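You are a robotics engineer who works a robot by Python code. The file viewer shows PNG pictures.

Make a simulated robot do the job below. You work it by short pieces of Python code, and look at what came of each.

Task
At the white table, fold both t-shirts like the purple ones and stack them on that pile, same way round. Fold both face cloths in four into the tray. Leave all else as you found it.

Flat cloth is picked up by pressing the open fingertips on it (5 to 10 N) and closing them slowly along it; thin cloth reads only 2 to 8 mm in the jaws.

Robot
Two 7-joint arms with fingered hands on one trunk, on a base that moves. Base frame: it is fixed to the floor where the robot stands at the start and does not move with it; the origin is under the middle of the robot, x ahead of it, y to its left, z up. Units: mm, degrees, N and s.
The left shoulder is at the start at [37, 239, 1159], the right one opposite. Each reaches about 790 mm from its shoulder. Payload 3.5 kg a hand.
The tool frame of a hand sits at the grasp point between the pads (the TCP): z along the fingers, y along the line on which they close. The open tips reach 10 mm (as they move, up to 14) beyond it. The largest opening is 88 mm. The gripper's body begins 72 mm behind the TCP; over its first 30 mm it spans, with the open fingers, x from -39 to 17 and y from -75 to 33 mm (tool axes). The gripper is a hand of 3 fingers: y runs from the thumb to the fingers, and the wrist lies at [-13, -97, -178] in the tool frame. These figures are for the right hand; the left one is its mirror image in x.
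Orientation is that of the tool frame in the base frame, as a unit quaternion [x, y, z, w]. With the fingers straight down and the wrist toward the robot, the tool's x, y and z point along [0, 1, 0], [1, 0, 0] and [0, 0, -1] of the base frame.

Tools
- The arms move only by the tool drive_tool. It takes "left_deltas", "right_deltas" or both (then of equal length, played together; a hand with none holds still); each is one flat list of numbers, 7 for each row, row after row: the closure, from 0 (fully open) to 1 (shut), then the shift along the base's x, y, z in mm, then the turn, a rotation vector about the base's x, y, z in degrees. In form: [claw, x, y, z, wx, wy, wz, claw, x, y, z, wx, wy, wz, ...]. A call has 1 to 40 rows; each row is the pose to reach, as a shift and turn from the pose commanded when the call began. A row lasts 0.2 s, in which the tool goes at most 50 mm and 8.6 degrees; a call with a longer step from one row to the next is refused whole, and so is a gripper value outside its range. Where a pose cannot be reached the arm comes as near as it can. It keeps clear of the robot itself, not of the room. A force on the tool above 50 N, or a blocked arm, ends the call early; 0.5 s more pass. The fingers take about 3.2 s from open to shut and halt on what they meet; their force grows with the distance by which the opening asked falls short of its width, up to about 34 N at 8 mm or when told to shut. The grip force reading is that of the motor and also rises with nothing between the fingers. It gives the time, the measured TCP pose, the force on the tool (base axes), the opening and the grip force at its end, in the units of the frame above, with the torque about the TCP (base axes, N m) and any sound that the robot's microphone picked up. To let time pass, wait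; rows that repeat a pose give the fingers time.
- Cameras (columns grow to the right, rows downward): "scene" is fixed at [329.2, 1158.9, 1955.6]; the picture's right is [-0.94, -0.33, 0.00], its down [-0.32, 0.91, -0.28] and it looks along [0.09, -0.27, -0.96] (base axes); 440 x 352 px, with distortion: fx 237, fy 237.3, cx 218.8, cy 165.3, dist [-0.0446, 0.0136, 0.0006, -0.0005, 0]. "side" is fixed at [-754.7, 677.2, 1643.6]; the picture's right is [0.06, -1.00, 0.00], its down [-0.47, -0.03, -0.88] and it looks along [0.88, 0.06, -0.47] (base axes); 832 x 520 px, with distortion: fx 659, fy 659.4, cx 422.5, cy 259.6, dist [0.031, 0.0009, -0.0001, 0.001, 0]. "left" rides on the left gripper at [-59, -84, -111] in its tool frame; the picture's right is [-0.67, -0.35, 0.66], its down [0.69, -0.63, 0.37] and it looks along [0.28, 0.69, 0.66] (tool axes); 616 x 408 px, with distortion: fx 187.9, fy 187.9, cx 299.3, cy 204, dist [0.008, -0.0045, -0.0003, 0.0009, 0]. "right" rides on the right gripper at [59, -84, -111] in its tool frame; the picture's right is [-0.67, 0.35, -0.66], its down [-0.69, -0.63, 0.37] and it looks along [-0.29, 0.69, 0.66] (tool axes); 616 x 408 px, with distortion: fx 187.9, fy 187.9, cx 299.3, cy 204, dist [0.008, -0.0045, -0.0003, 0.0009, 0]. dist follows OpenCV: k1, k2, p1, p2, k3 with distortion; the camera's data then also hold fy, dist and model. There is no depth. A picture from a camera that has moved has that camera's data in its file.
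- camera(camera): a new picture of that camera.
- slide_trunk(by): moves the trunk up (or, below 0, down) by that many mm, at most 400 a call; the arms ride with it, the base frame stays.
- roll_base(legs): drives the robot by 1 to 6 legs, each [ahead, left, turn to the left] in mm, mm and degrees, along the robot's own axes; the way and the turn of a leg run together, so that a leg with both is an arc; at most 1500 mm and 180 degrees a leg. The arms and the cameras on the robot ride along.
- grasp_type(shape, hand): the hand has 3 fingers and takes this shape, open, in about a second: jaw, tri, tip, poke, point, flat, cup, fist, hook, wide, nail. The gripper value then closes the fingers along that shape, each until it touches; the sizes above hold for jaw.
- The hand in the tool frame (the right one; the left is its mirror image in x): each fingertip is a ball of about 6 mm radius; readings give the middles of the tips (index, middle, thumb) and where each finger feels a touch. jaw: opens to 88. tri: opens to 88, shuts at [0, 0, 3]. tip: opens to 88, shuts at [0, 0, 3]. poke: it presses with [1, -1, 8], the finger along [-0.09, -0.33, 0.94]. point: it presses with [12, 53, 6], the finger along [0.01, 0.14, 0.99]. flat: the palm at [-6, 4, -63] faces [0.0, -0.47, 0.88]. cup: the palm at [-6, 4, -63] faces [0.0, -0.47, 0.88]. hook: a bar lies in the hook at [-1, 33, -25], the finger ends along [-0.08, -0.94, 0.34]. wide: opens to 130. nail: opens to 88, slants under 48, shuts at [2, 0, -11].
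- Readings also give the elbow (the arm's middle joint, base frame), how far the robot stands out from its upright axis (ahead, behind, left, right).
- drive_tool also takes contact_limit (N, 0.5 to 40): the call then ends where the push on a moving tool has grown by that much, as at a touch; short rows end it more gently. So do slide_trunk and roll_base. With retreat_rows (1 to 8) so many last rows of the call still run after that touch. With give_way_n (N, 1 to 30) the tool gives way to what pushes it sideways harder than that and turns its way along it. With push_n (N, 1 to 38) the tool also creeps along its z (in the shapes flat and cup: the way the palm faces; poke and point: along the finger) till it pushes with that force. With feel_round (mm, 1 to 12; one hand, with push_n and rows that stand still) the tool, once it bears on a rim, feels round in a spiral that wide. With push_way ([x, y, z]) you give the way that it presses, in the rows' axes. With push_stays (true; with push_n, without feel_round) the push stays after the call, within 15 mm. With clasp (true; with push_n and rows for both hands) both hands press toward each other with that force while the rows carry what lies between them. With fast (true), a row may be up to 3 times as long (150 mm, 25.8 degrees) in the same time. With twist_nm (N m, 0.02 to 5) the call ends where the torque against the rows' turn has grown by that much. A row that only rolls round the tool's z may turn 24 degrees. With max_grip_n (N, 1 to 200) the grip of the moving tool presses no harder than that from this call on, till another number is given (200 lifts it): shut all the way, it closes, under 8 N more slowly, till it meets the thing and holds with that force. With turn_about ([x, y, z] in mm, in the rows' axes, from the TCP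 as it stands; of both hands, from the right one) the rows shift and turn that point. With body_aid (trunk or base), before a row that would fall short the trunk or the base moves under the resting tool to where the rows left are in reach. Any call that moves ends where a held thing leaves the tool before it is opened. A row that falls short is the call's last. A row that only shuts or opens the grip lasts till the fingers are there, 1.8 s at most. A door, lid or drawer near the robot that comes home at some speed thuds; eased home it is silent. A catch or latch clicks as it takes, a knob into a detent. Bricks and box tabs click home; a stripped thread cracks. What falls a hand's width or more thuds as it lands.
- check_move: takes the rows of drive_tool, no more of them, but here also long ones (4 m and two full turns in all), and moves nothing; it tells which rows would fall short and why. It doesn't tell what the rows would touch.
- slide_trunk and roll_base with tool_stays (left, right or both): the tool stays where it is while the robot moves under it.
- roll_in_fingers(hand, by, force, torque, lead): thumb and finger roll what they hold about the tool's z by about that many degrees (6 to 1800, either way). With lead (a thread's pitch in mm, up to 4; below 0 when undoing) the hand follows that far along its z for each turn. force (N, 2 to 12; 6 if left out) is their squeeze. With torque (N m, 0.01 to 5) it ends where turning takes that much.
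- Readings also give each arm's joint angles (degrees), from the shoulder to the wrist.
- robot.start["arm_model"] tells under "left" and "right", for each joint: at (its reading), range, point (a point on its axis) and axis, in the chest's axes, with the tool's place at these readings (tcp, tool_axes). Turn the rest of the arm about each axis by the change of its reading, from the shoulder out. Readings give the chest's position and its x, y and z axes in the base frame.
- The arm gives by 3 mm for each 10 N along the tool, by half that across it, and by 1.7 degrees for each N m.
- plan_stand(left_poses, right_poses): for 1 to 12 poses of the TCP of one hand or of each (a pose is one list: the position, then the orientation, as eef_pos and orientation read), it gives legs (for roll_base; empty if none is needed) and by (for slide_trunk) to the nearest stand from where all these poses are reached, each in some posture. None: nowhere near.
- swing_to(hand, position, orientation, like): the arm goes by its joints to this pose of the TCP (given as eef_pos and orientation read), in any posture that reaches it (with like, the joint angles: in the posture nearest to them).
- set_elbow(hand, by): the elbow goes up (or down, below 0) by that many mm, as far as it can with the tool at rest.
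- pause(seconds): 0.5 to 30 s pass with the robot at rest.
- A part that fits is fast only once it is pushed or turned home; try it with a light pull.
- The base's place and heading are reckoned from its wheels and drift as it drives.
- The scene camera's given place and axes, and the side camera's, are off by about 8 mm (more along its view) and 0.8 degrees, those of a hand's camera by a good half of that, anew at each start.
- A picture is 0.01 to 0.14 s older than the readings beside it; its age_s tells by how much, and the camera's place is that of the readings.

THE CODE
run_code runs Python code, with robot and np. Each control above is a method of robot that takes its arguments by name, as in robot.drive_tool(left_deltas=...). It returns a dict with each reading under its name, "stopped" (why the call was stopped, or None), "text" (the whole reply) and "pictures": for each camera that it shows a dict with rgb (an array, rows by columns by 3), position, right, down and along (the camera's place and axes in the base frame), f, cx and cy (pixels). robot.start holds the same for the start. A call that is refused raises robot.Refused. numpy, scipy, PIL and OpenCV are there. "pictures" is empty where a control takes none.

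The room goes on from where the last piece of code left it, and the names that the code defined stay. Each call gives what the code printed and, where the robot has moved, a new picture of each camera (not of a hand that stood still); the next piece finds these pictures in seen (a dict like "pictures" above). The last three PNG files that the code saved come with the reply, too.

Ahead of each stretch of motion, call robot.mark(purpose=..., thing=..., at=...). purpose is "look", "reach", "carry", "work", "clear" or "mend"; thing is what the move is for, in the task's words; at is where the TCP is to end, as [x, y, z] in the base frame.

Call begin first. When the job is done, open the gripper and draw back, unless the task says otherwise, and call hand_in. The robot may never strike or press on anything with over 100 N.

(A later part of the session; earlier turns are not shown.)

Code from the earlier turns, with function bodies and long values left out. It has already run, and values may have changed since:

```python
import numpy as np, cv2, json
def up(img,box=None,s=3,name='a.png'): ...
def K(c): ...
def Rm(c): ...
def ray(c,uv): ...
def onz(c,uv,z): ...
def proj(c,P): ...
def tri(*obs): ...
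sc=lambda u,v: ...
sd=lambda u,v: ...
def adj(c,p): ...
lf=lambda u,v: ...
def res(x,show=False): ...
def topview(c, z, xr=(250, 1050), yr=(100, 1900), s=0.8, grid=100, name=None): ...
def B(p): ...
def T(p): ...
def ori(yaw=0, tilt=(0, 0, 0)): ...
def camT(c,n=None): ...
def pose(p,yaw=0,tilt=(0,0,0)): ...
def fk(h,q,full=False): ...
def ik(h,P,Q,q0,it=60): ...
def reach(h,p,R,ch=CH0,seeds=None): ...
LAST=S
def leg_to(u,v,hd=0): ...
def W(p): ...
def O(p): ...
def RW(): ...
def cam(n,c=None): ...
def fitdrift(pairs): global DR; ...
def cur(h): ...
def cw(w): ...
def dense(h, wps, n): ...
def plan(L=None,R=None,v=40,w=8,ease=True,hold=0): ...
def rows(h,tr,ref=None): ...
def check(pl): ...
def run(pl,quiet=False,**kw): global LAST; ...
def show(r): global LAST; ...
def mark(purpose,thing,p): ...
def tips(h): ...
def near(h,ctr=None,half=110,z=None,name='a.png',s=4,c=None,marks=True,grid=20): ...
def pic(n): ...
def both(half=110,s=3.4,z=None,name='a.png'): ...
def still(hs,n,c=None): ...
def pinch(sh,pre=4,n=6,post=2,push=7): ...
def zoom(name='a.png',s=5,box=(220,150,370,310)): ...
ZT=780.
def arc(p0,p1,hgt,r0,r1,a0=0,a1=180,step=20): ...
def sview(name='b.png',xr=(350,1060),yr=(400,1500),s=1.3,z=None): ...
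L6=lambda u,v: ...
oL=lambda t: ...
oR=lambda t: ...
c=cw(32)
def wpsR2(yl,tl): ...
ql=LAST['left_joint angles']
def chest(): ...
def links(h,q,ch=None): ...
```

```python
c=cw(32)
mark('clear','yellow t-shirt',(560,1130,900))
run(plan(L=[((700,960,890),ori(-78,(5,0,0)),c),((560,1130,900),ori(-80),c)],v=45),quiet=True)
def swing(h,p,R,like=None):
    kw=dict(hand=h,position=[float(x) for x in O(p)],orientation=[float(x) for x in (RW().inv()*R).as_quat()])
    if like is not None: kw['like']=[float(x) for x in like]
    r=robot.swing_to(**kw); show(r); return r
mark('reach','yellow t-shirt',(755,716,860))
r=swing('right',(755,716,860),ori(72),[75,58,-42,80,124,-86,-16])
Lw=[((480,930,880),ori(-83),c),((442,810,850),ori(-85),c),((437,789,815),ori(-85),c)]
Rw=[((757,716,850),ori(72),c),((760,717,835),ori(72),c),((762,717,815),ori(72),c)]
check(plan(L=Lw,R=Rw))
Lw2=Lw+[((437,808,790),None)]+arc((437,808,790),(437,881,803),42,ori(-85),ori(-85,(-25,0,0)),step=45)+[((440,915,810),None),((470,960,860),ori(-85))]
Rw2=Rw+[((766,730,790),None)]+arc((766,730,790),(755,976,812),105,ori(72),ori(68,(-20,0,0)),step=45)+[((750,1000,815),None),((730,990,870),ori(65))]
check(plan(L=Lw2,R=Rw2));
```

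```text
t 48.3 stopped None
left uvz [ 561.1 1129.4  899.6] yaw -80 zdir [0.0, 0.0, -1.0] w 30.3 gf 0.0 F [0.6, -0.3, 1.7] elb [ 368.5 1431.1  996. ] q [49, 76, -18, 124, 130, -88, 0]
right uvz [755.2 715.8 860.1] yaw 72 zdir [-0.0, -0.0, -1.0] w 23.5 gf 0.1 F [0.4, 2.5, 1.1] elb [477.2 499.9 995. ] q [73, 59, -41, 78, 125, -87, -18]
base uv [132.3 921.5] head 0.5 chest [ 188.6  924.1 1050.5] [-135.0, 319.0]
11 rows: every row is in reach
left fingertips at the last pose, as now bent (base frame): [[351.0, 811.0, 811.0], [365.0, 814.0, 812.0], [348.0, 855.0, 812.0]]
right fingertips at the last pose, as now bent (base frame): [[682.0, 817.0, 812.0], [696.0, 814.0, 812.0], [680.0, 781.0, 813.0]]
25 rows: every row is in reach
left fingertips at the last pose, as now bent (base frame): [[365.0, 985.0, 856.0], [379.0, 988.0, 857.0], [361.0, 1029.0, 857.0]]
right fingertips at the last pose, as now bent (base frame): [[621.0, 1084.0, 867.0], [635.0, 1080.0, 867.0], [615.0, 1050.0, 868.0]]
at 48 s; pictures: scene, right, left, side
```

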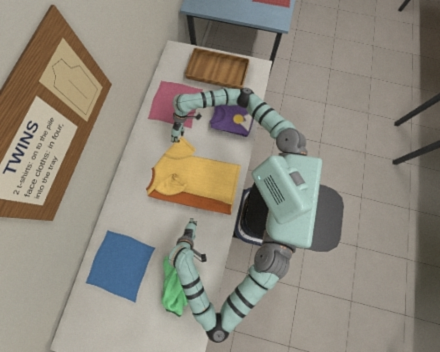

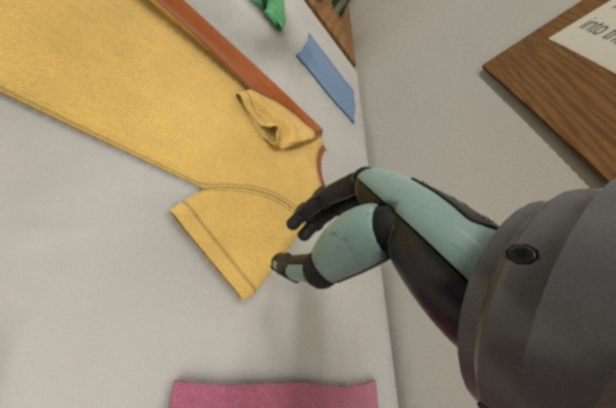

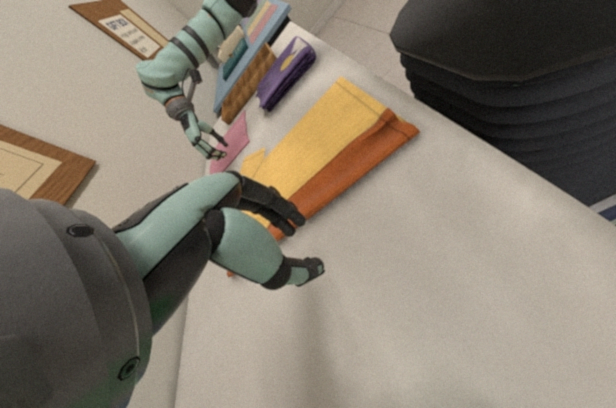

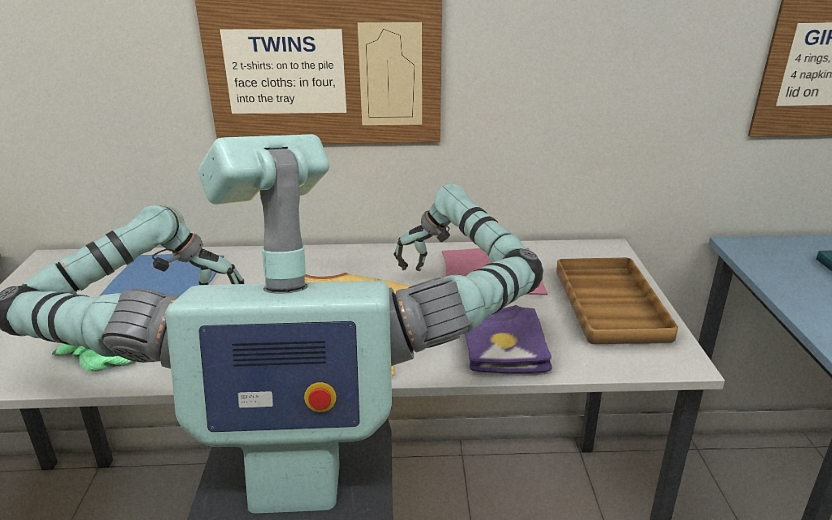

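```python
sview('b.png')
mark('reach','yellow t-shirt',(762,717,815))
r=run(plan(L=Lw,R=Rw)); both(z=ZT+3)
```

```text
t 51.2 stopped None
left uvz [436.8 788.3 814.8] yaw -85 zdir [-0.0, -0.0, -1.0] w 30.3 gf 0.1 F [-0.6, 0.5, 2.5] elb [ 511.  1152.2  910. ] q [76, 16, -65, 121, 78, -90, 52]
right uvz [761.9 716.5 815. ] yaw 72 zdir [-0.0, 0.0, -1.0] w 32.5 gf 0.0 F [0.8, 1.3, -0.5] elb [476.9 506.9 971. ] q [69, 55, -41, 75, 121, -83, -22]
base uv [132.3 921.5] head 0.5 chest [ 188.9  922.7 1050.1] [-135.0, 319.0]
  | left joints allow a turn about the tool's z of: [130.0, -70.0] | right joints allow a turn about the tool's z of: [140.0, -60.0]
at 51 s; pictures: scene, right, left, side, b.png, a.png
```

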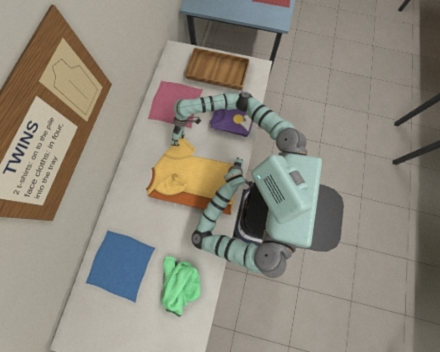

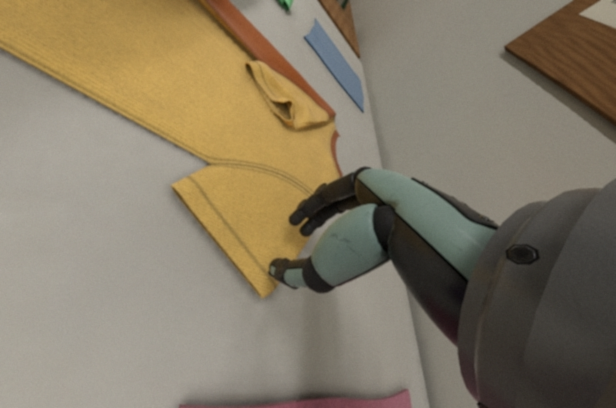

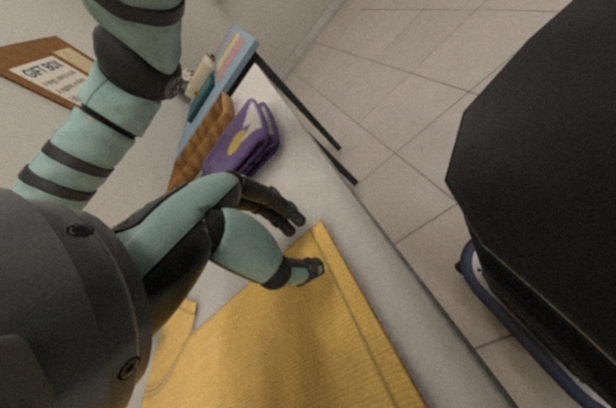

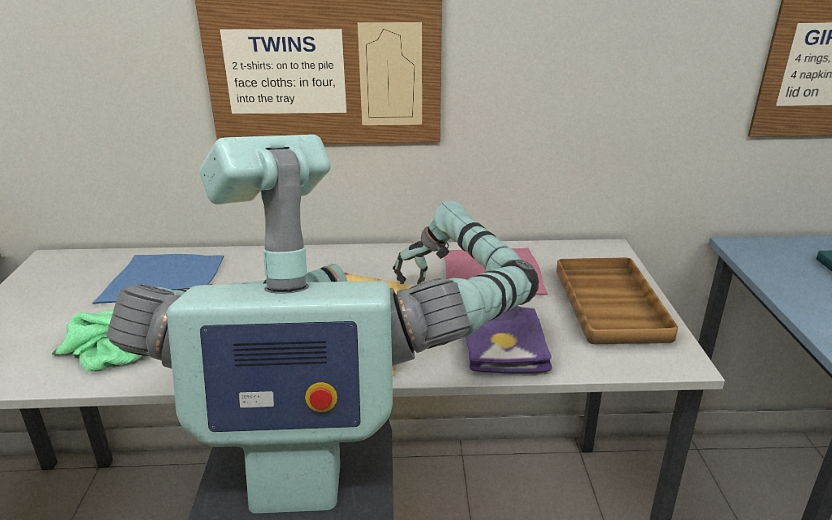

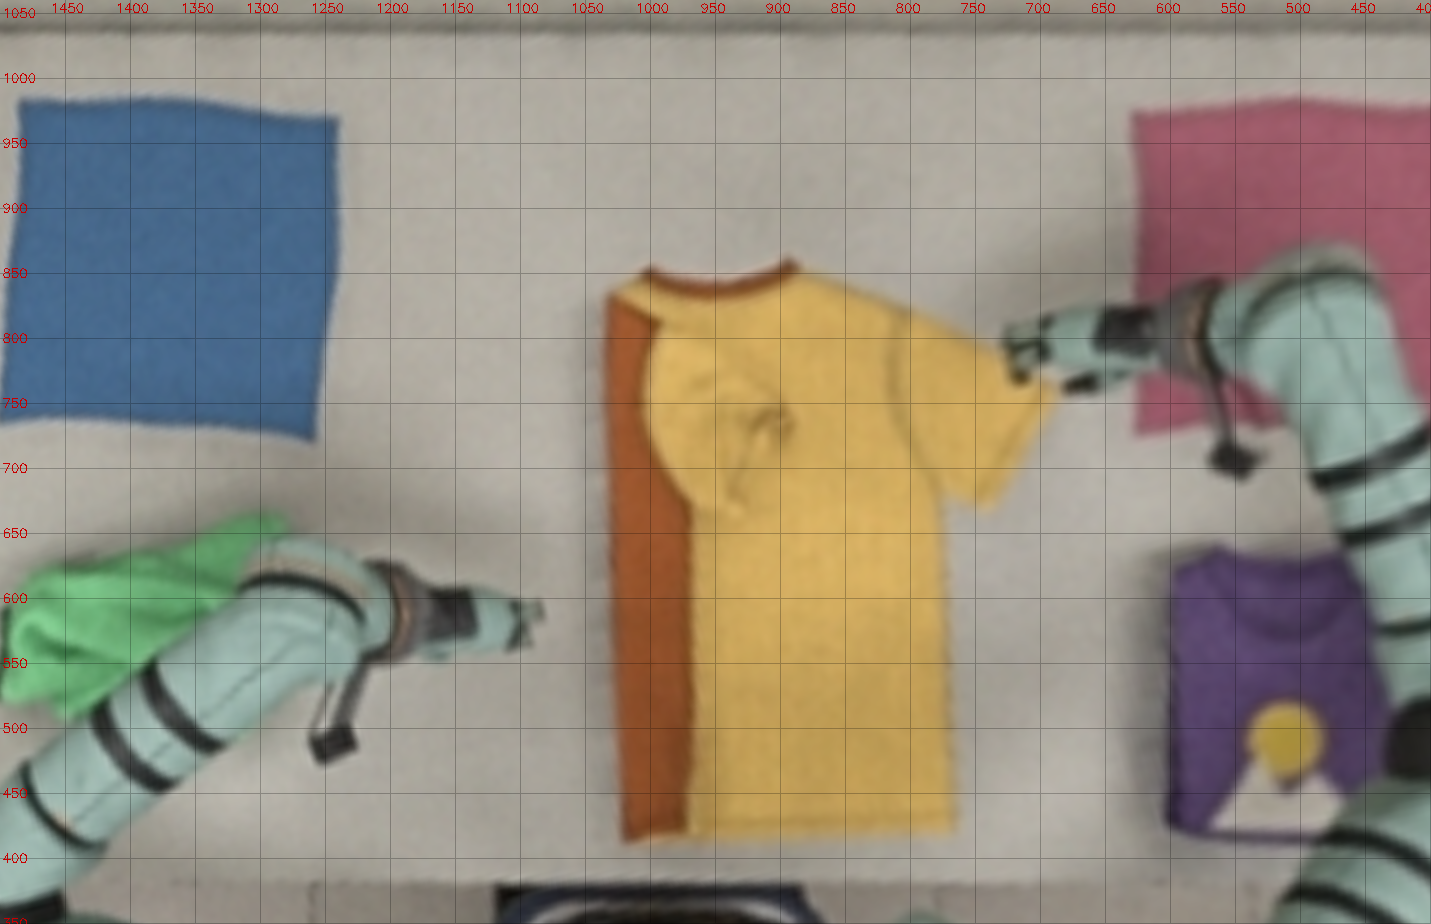

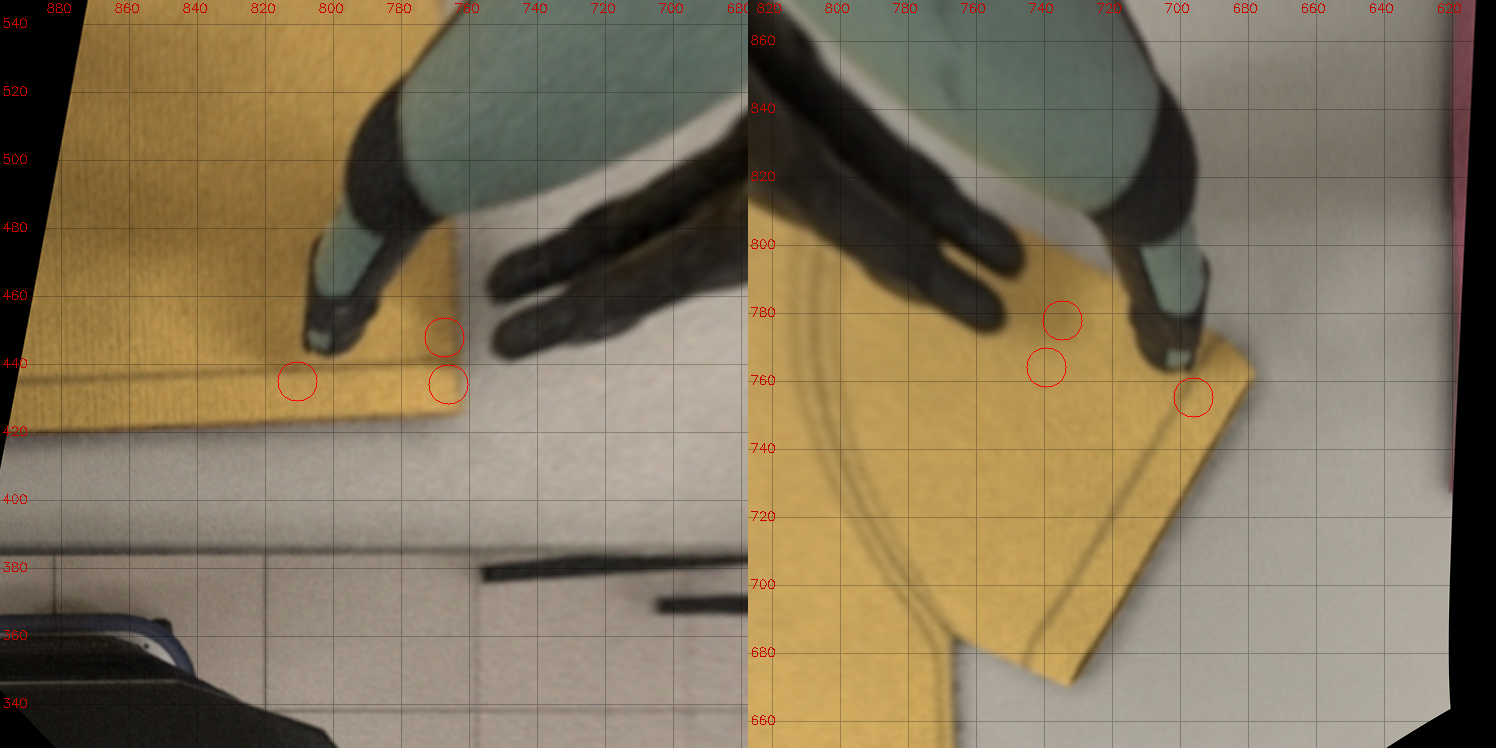

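```python
mark('reach','yellow t-shirt',(763,711,790))
run(plan(L=[((441,788,793),None)],R=[((763,711,793),None)],v=25),quiet=True)
r=pinch({'left':(0,18),'right':(4,12)},pre=4,n=7); print(LAST['left_fingertips'],LAST['right_fingertips']); zoom()
```

```text
t 55.2 stopped None
left uvz [440.4 806.8 790. ] yaw -85 zdir [-0.0, -0.01, -1.0] w 9.4 gf 12.3 F [-0.7, -1.4, 6.5] elb [ 500.6 1176.5  893. ] q [72, 20, -66, 122, 75, -87, 48]
right uvz [766.8 723.3 790.3] yaw 72 zdir [0.0, 0.01, -1.0] w 8.8 gf 11.8 F [0.8, 1.5, 7.3] elb [480.3 518.6 957. ] q [68, 52, -41, 72, 119, -81, -25]
base uv [132.3 921.5] head 0.5 chest [ 187.3  923.2 1050.3] [-135.0, 319.0]
  | left joints allow a turn about the tool's z of: [150.0, -60.0] | right joints allow a turn about the tool's z of: [140.0, -50.0]
[[-5.0, 9.3, 1.2], [9.1, 8.9, 1.4], [-0.6, -3.5, 1.2]] [[4.8, 8.3, 2.2], [-8.6, 7.5, 3.2], [1.0, -4.9, 0.6]]
at 55 s; pictures: scene, right, left, side, a.png
```

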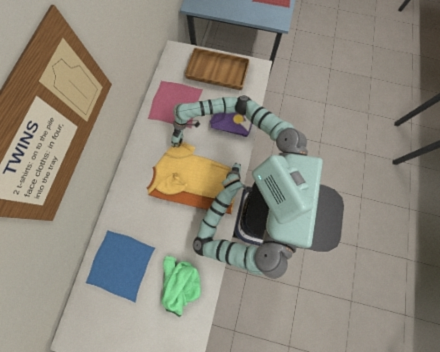

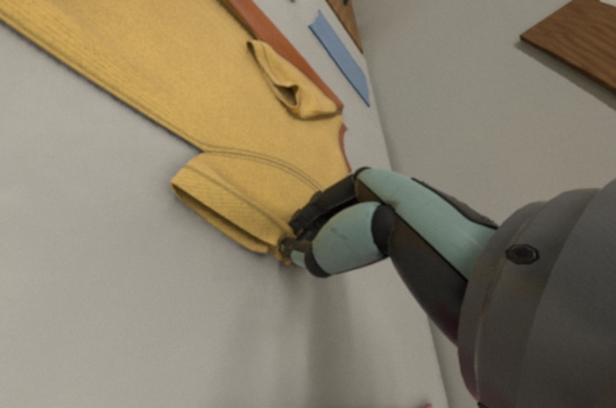

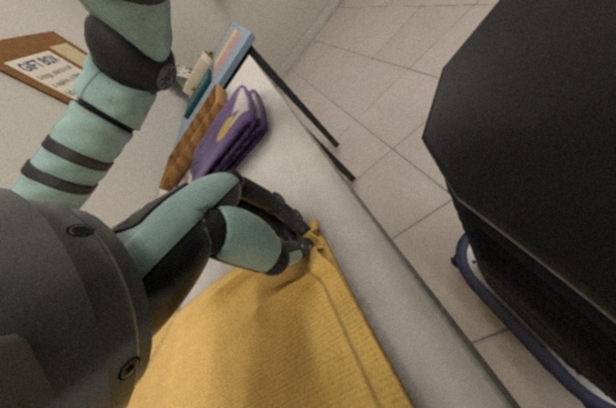

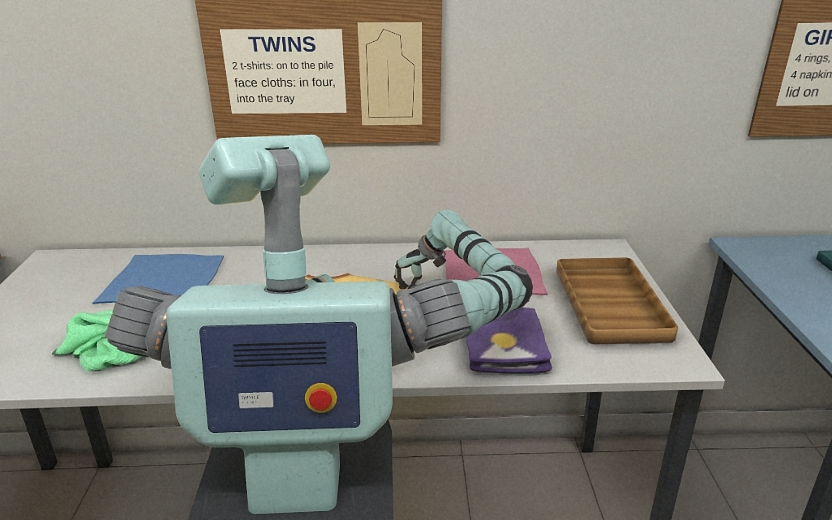

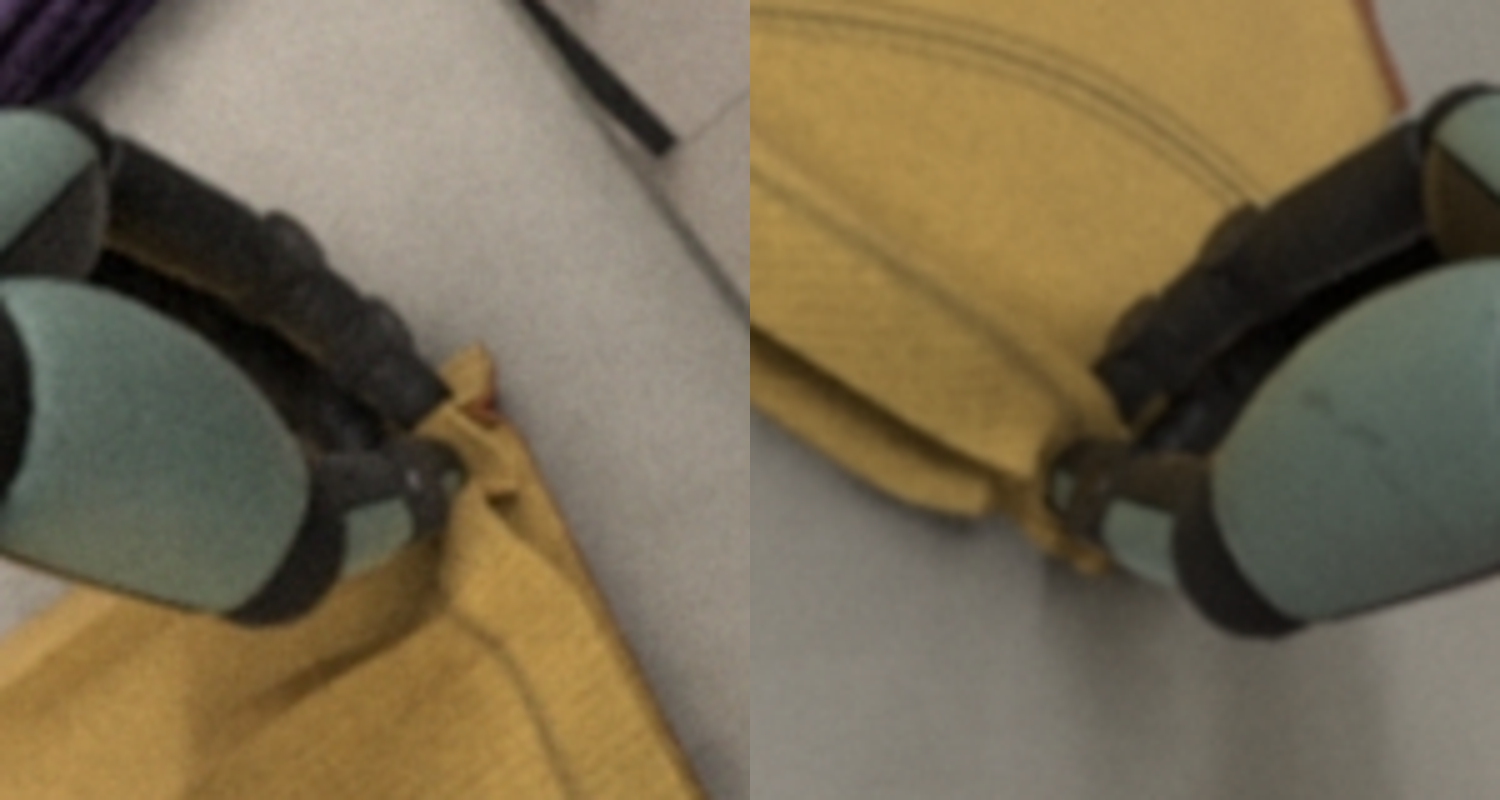

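```python
pL,rL=cur('left');pR,rR=cur('right')
mark('work','yellow t-shirt',(758,962,815))
pl=plan(L=arc(pL,(438,866,803),26,rL,ori(-87,(-25,0,0))),R=arc(pR,(758,962,815),98,rR,ori(72,(-20,0,0))),v=28)
rr=check(pl)
if 'every row' in rr['text']:
    r=run(pl); zoom(); sview()
```

```text
14 rows: every row is in reach
left fingertips at the last pose, as now bent (base frame): [[341.0, 902.0, 802.0], [355.0, 904.0, 802.0], [343.0, 914.0, 798.0]]
right fingertips at the last pose, as now bent (base frame): [[649.0, 1050.0, 806.0], [662.0, 1046.0, 808.0], [650.0, 1038.0, 812.0]]
t 58.6 stopped stopped in row 14 (left hand): the arm was blocked; the commanded pose is now the measured one
left uvz [439.  867.1 806.4] yaw -87 zdir [0.0, -0.4, -0.92] w 8.2 gf 11.9 F [0.6, 1.0, 1.9] elb [ 421.  1299.3  846. ] q [50, 38, -55, 137, 66, -60, 20]
right uvz [758.  961.3 830.2] yaw 71 zdir [-0.01, -0.32, -0.95] w 8.5 gf 11.9 F [1.4, 1.9, -4.1] elb [ 549.3  710.1 1016. ] q [96, 21, -61, 58, 103, -89, 8]
base uv [132.2 921.5] head 0.5 chest [ 188.7  924.6 1050.1] [-135.0, 319.0]
  | left joints allow a turn about the tool's z of: [270.0, -70.0] | right joints allow a turn about the tool's z of: [110.0, -20.0] | the left forearm leant on something, up to 17 N | stops so far: 1 | stopped in row 14 (left hand): the arm was blocked; the commanded pose is now the measured one
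at 59 s; pictures: scene, right, left, side, a.png, b.png
```

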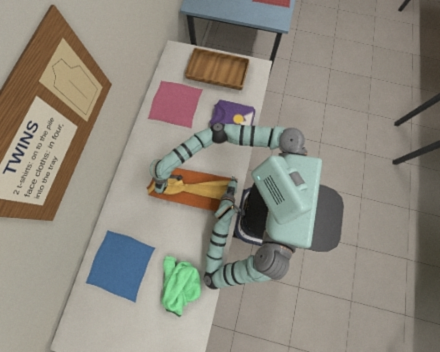

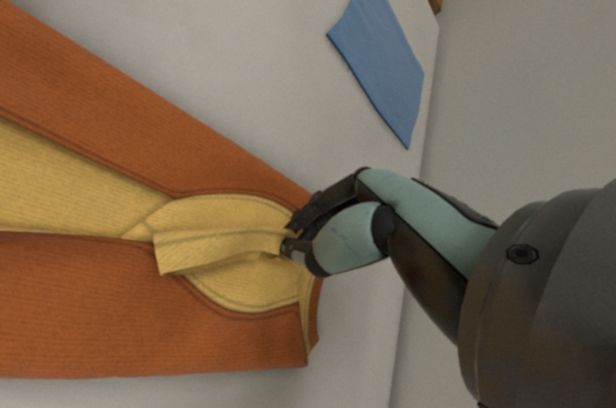

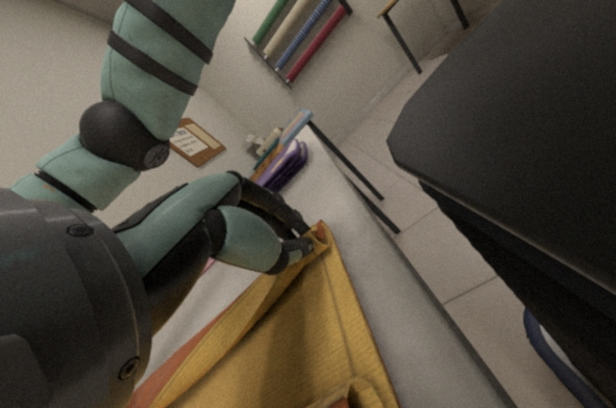

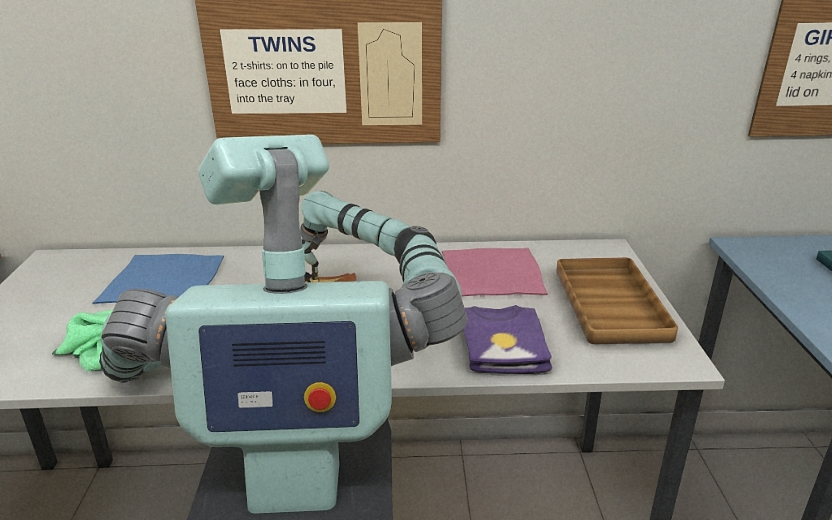

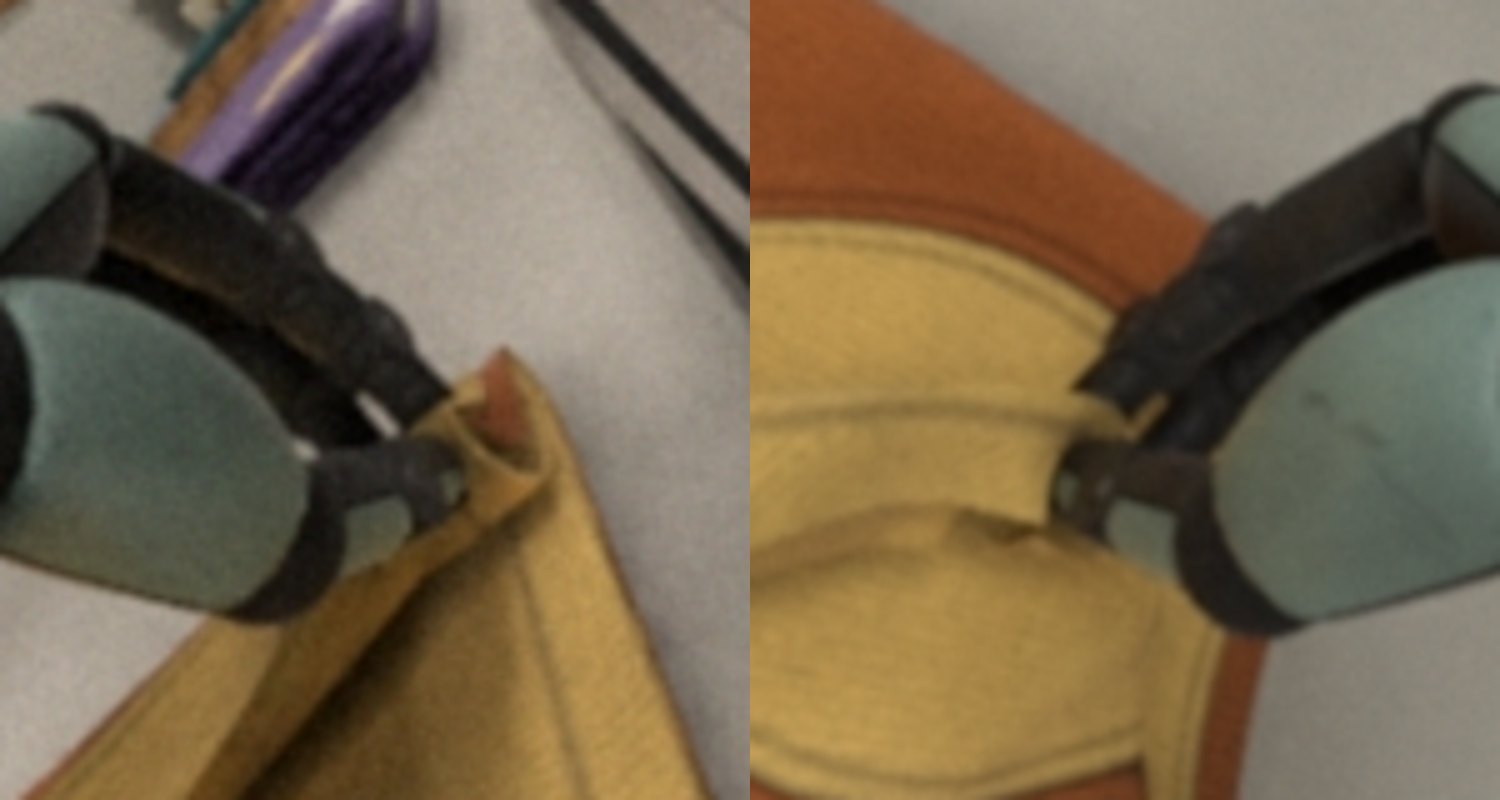

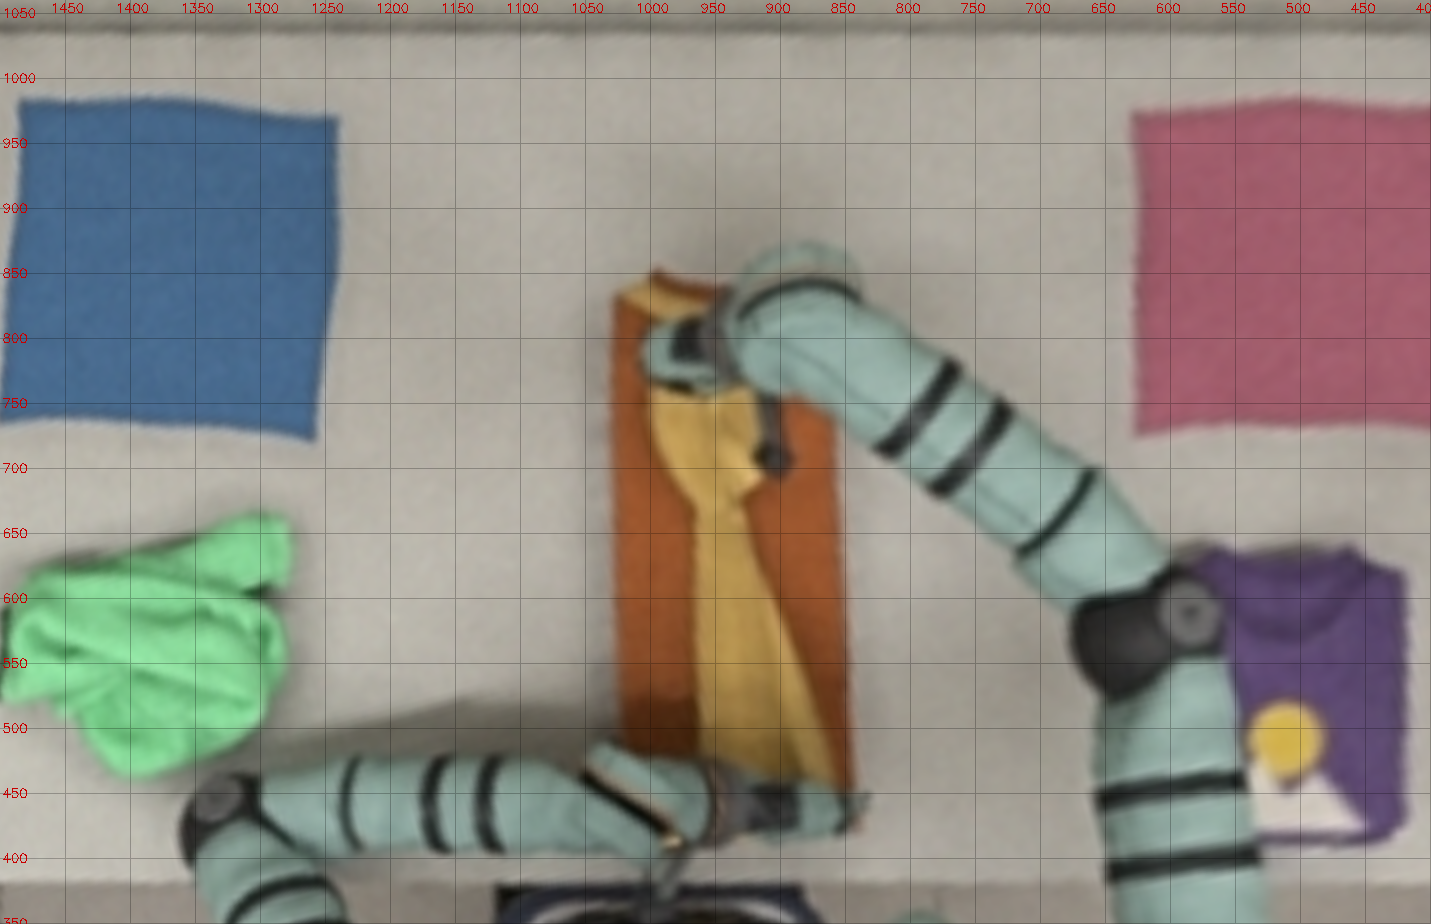

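```python
mark('mend','yellow t-shirt',cur('left')[0])
r=robot.set_elbow(hand='left',by=130); show(r)
def sim(pl):
    # rough forecast of the elbows' and wrists' lowest points
    ch=chest()
    for h,tr in pl.items():
        q=np.array(LAST[h+'_joint angles'],float); lo=(1e9,None); lw=1e9; em=0; qs=[]
        for p,R,c in tr:
            q,e=reach(h,p,R,ch,[q]); pts=links(h,q,ch)[0]; em=max(em,e); qs.append(q)
            if pts[3][2]<lo[0]: lo=(pts[3][2],pts[3])
            lw=min(lw,pts[5][2],pts[6][2])
        print(h,'lowest elbow',lo[1],'lowest wrist %.0f'%lw,'err %.0f'%em,'end q',q.round(),'end elbow',pts[3])
c=cw(22)
pl=plan(L=[((438,875,803),None,1.),((438,877,804),None,c),((438,905,806),None,c),((445,925,850),ori(-85,(-12,0,0)),c)],R=[((758,966,818),None,1.),((758,968,819),None,c),((755,990,824),None,c),((745,985,870),ori(68,(-10,0,0)),c)],v=30)
check(pl); sim(pl)
```

```text
t 60.4 stopped None
left uvz [439.7 866.9 807. ] yaw -87 zdir [0.01, -0.4, -0.92] w 8.2 gf 11.7 F [0.1, 0.2, 2.0] elb [ 498.1 1304.6  977. ] q [80, 49, -85, 138, 38, -34, 51]
right uvz [758.3 961.3 830.4] yaw 71 zdir [-0.01, -0.32, -0.95] w 8.5 gf 11.1 F [0.8, 1.9, -3.6] elb [ 549.3  710.1 1016. ] q [96, 21, -61, 58, 103, -89, 8]
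base uv [132.3 921.5] head 0.5 chest [ 188.9  924.6 1051. ] [-135.0, 319.0]
  | stops so far: 1
5 rows: every row is in reach
left fingertips at the last pose, as now bent (base frame): [[341.0, 958.0, 848.0], [354.0, 962.0, 849.0], [342.0, 972.0, 848.0]]
right fingertips at the last pose, as now bent (base frame): [[634.0, 1070.0, 866.0], [647.0, 1065.0, 867.0], [634.0, 1058.0, 870.0]]
left lowest elbow [ 285.7 1095.1  752. ] lowest wrist 900 err 2 end q [  29.   -6.  -17.  142.  118. -162.   49.] end elbow [ 316.8 1112.4  755.7]
right lowest elbow [ 550.2  715.8 1008.6] lowest wrist 966 err 0 end q [ 96.  25. -58.  66. 102. -85.  15.] end elbow [ 553.2  692.3 1022.1]
at 61 s; pictures: scene, side
```

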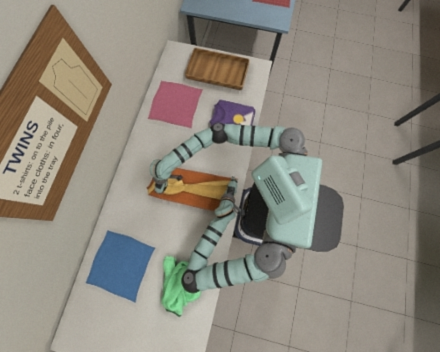

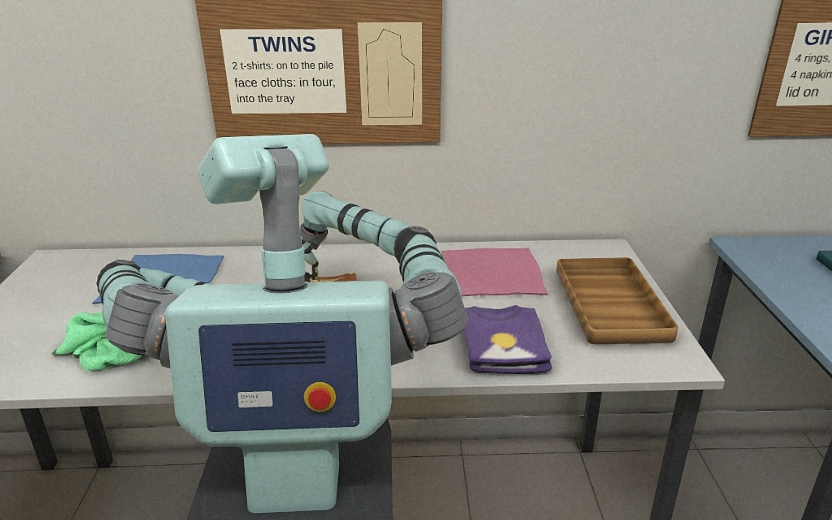

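```python
mark('work','yellow t-shirt',(758,966,818))
run(plan(L=[((438,875,803),ori(-88,(-22,0,0)),1.)],R=[((758,966,818),None,1.)],v=25,ease=False),quiet=True)
mark('clear','yellow t-shirt',(745,960,880))
run(plan(L=[((438,877,804),None,c)],R=[((758,968,819),None,c)],v=25,ease=False,hold=2),quiet=True)
pl=plan(L=[((439,903,805),ori(-90,(-13,0,0)),c),((475,915,860),ori(-90,(3,0,0)),c)],R=[((755,990,823),None,c),((735,950,890),ori(65,(-5,0,0)),c)],v=30)
sim(pl); r=run(pl); sview()
topview(pic('right'),ZT+12,xr=(380,900),yr=(750,1150),s=2,grid=50,name='a.png');
```

```text
left lowest elbow [ 503.1 1311.7 1008.3] lowest wrist 910 err 0 end q [ 124.   51. -104.  133.   91.  -32.   30.] end elbow [ 508.6 1254.3 1179.4]
right lowest elbow [ 548.4  732.3 1010.8] lowest wrist 967 err 0 end q [ 92.  34. -56.  79. 103. -83.  20.] end elbow [ 548.4  638.4 1020. ]
t 64.8 stopped None
left uvz [475.2 915.2 860.3] yaw -90 zdir [-0.0, 0.05, -1.0] w 22.3 gf 0.1 F [0.3, 1.5, 1.4] elb [ 504.5 1254.6 1182. ] q [125, 51, -104, 134, 92, -32, 30]
right uvz [734.4 949.8 889.7] yaw 65 zdir [0.01, -0.08, -1.0] w 22.8 gf 0.2 F [2.0, 1.3, 1.0] elb [ 545.9  636.  1019. ] q [92, 35, -55, 81, 103, -83, 20]
base uv [132.3 921.5] head 0.5 chest [ 189.6  924.5 1049.1] [-135.0, 319.0]
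  | left joints allow a turn about the tool's z of: [0.0, 0.0] | right joints allow a turn about the tool's z of: [130.0, -60.0] | stops so far: 1
at 65 s; pictures: scene, right, left, side, b.png, a.png
```

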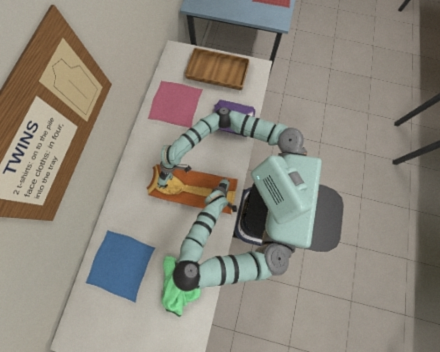

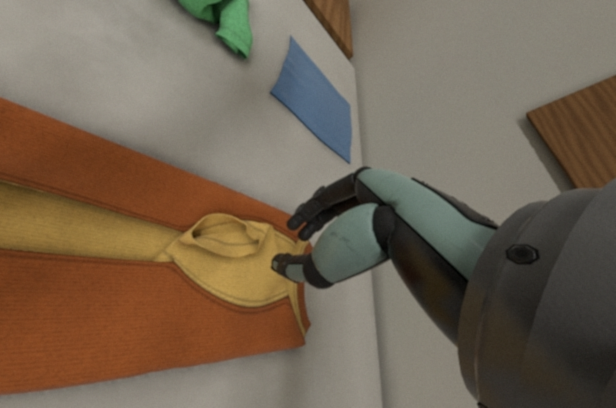

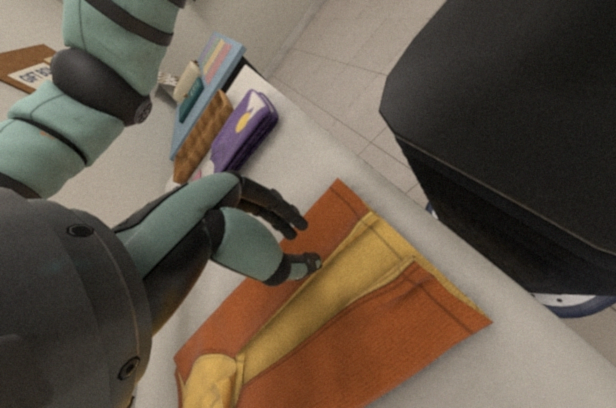

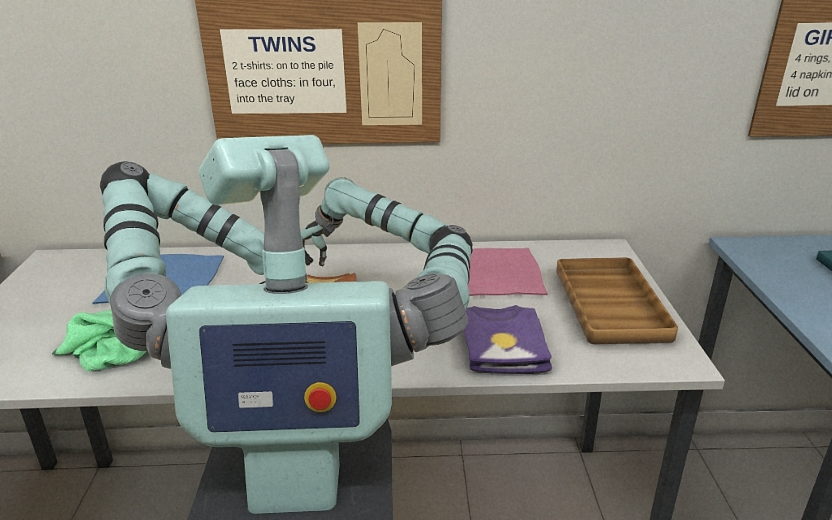

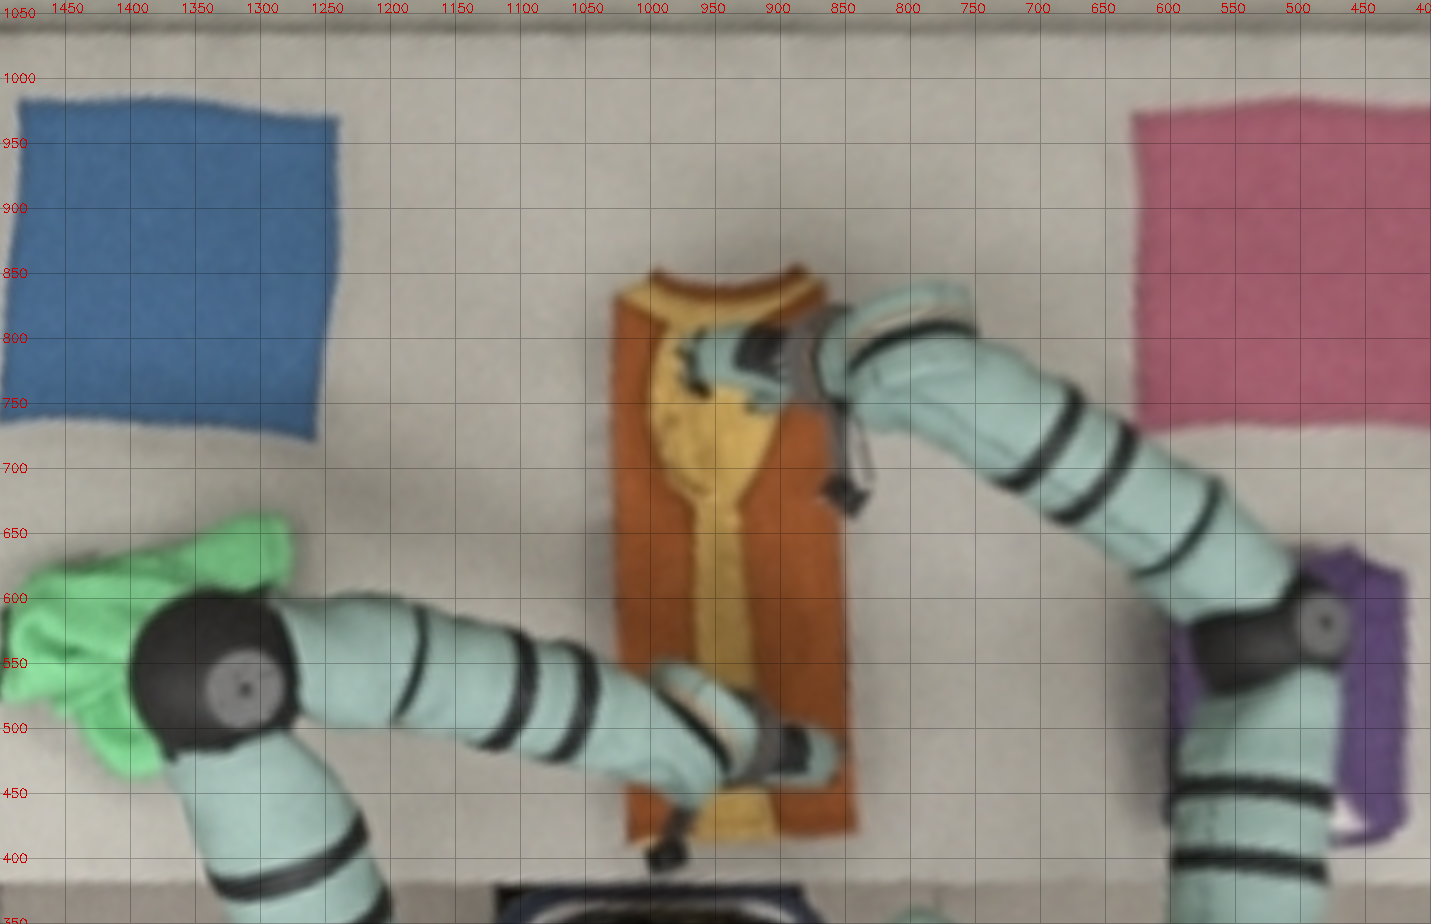

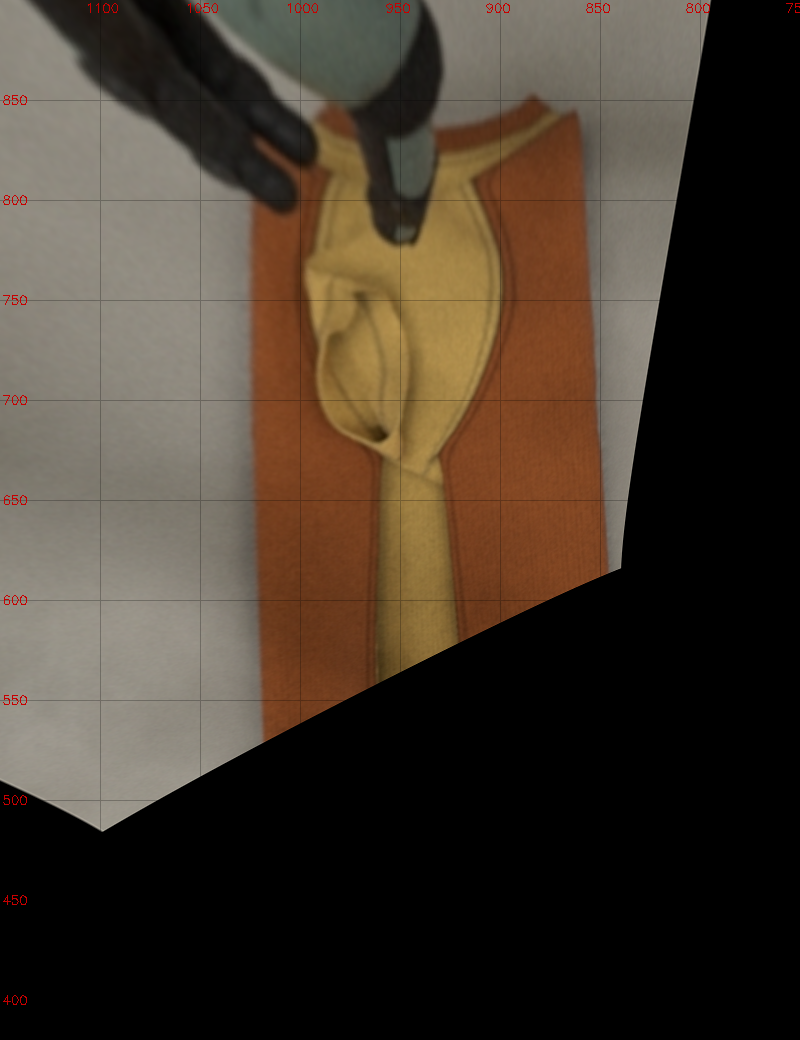

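```python
c=cw(34)
gL=(824,1010);gR=(828,880)
Lw=[((600,1030,890),ori(-60),c),((790,1015,860),ori(-30),c),((*gL,818),ori(-28),c)]
Rw=[((770,870,880),ori(45),c),((815,872,850),ori(30),c),((*gR,818),ori(28),c)]
pl=plan(L=Lw,R=Rw); check(pl); sim(pl)
for tl in(0,-10,-20):
    Lw2=Lw+[((808,1010,792),None)]+arc((808,1010,792),(470,998,812),125,ori(-28),ori(-28,(0,tl,0)),step=30)+[((440,998,815),None)]
    Rw2=Rw+[((812,880,792),None)]+arc((812,880,792),(472,868,812),125,ori(28),ori(28,(0,tl,0)),step=30)+[((442,868,815),None)]
    pl=plan(L=Lw2,R=Rw2); check(pl); sim(pl)
```

```text
12 rows: every row is in reach
left fingertips at the last pose, as now bent (base frame): [[726.0, 1086.0, 814.0], [731.0, 1099.0, 815.0], [695.0, 1104.0, 816.0]]
right fingertips at the last pose, as now bent (base frame): [[742.0, 982.0, 815.0], [750.0, 971.0, 815.0], [716.0, 959.0, 816.0]]
left lowest elbow [ 537.3 1227.8 1112.9] lowest wrist 952 err 0 end q [ 113.   42. -111.   72.  104.  -33.   38.] end elbow [ 537.3 1227.8 1112.9]
right lowest elbow [540.8 624.7 984.7] lowest wrist 952 err 0 end q [ 86.  35. -58.  69.  78. -70.  44.] end elbow [540.8 624.7 984.7]
26 rows: left hand would fall short: row 22, 23, 24, 25, 26 (row 22: joint 1, 3, 4 at its end (1 is at the shoulder); short by 9.0 mm and 1.0 degrees; the last pose is in reach with the trunk moved by 100.0 mm; with body_aid the robot looks for a place from which the rows are in reach)
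right hand would fall short: row 22, 23, 24, 25, 26 (row 22: joint 4 at its end (1 is at the shoulder); short by 8.0 mm and 0.0 degrees; the last pose is in reach with the trunk moved by 100.0 mm; with body_aid the robot looks for a place from which the rows are in reach)
left fingertips at the last pose, as now bent (base frame): [[346.0, 1031.0, 811.0], [351.0, 1044.0, 812.0], [315.0, 1048.0, 813.0]]
right fingertips at the last pose, as now bent (base frame): [[360.0, 927.0, 812.0], [368.0, 915.0, 812.0], [334.0, 903.0, 813.0]]
left lowest elbow [ 538.  1227.2 1109.8] lowest wrist 941 err 59 end q [ 160.   14. -139.  142.   37.  -37.  170.] end elbow [ 428.  1038.3 1282. ]
right lowest elbow [423.2 623.6 805. ] lowest wrist 941 err 53 end q [  58.   26.  -53.  142.  105. -162.  136.] end elbow [466.3 620.7 845. ]
26 rows: left hand would fall short: row 22, 23, 24, 25, 26 (row 22: joint 4 at its end (1 is at the shoulder); short by 36.0 mm and 1.0 degrees; the last pose is in reach with the trunk moved by 100.0 mm; with body_aid the robot looks for a place from which the rows are in reach)
right hand would fall short: row 22, 23, 24, 25, 26 (row 22: joint 4 at its end (1 is at the shoulder); short by 28.0 mm and 1.0 degrees; the last pose is in reach with the trunk moved by 100.0 mm; with body_aid the robot looks for a place from which the rows are in reach)
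left fingertips at the last pose, as now bent (base frame): [[346.0, 1031.0, 813.0], [351.0, 1044.0, 815.0], [316.0, 1048.0, 810.0]]
right fingertips at the last pose, as now bent (base frame): [[360.0, 927.0, 814.0], [368.0, 915.0, 815.0], [334.0, 903.0, 810.0]]
left lowest elbow [ 538.  1227.2 1109.8] lowest wrist 932 err 77 end q [ 157.    7. -129.  142.   61.  -60.  170.] end elbow [ 428.3 1003.1 1258.2]
right lowest elbow [234.1 809.5 764.2] lowest wrist 860 err 122 end q [-41. -21. -55. 142. -44. -73. -33.] end elbow [ 25.  824.6 861.4]
26 rows: left hand would fall short: row 21, 22, 23, 24, 25, 26 (row 21: joint 4 at its end (1 is at the shoulder); short by 17.0 mm and 1.0 degrees; the last pose is in reach with the trunk moved by 100.0 mm; with body_aid the robot looks for a place from which the rows are in reach)
right hand would fall short: row 21, 22, 23, 24, 25, 26 (row 21: joint 4 at its end (1 is at the shoulder); short by 8.0 mm and 0.0 degrees; the last pose is in reach with the trunk moved by 100.0 mm; with body_aid the robot looks for a place from which the rows are in reach)
left fingertips at the last pose, as now bent (base frame): [[346.0, 1031.0, 815.0], [351.0, 1044.0, 819.0], [317.0, 1049.0, 808.0]]
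right fingertips at the last pose, as now bent (base frame): [[360.0, 927.0, 816.0], [368.0, 915.0, 819.0], [335.0, 903.0, 808.0]]
left lowest elbow [ 538.  1227.2 1109.8] lowest wrist 906 err 81 end q [ 132.   13. -116.  142.   81. -107.  170.] end elbow [ 514.  1055.1 1167.7]
right lowest elbow [174.5 810.1 770.7] lowest wrist 897 err 93 end q [-51. -21. -64. 142. -50. -38.  -3.] end elbow [  2.7 835.1 897.4]
at 65 s; pictures: scene, side
```

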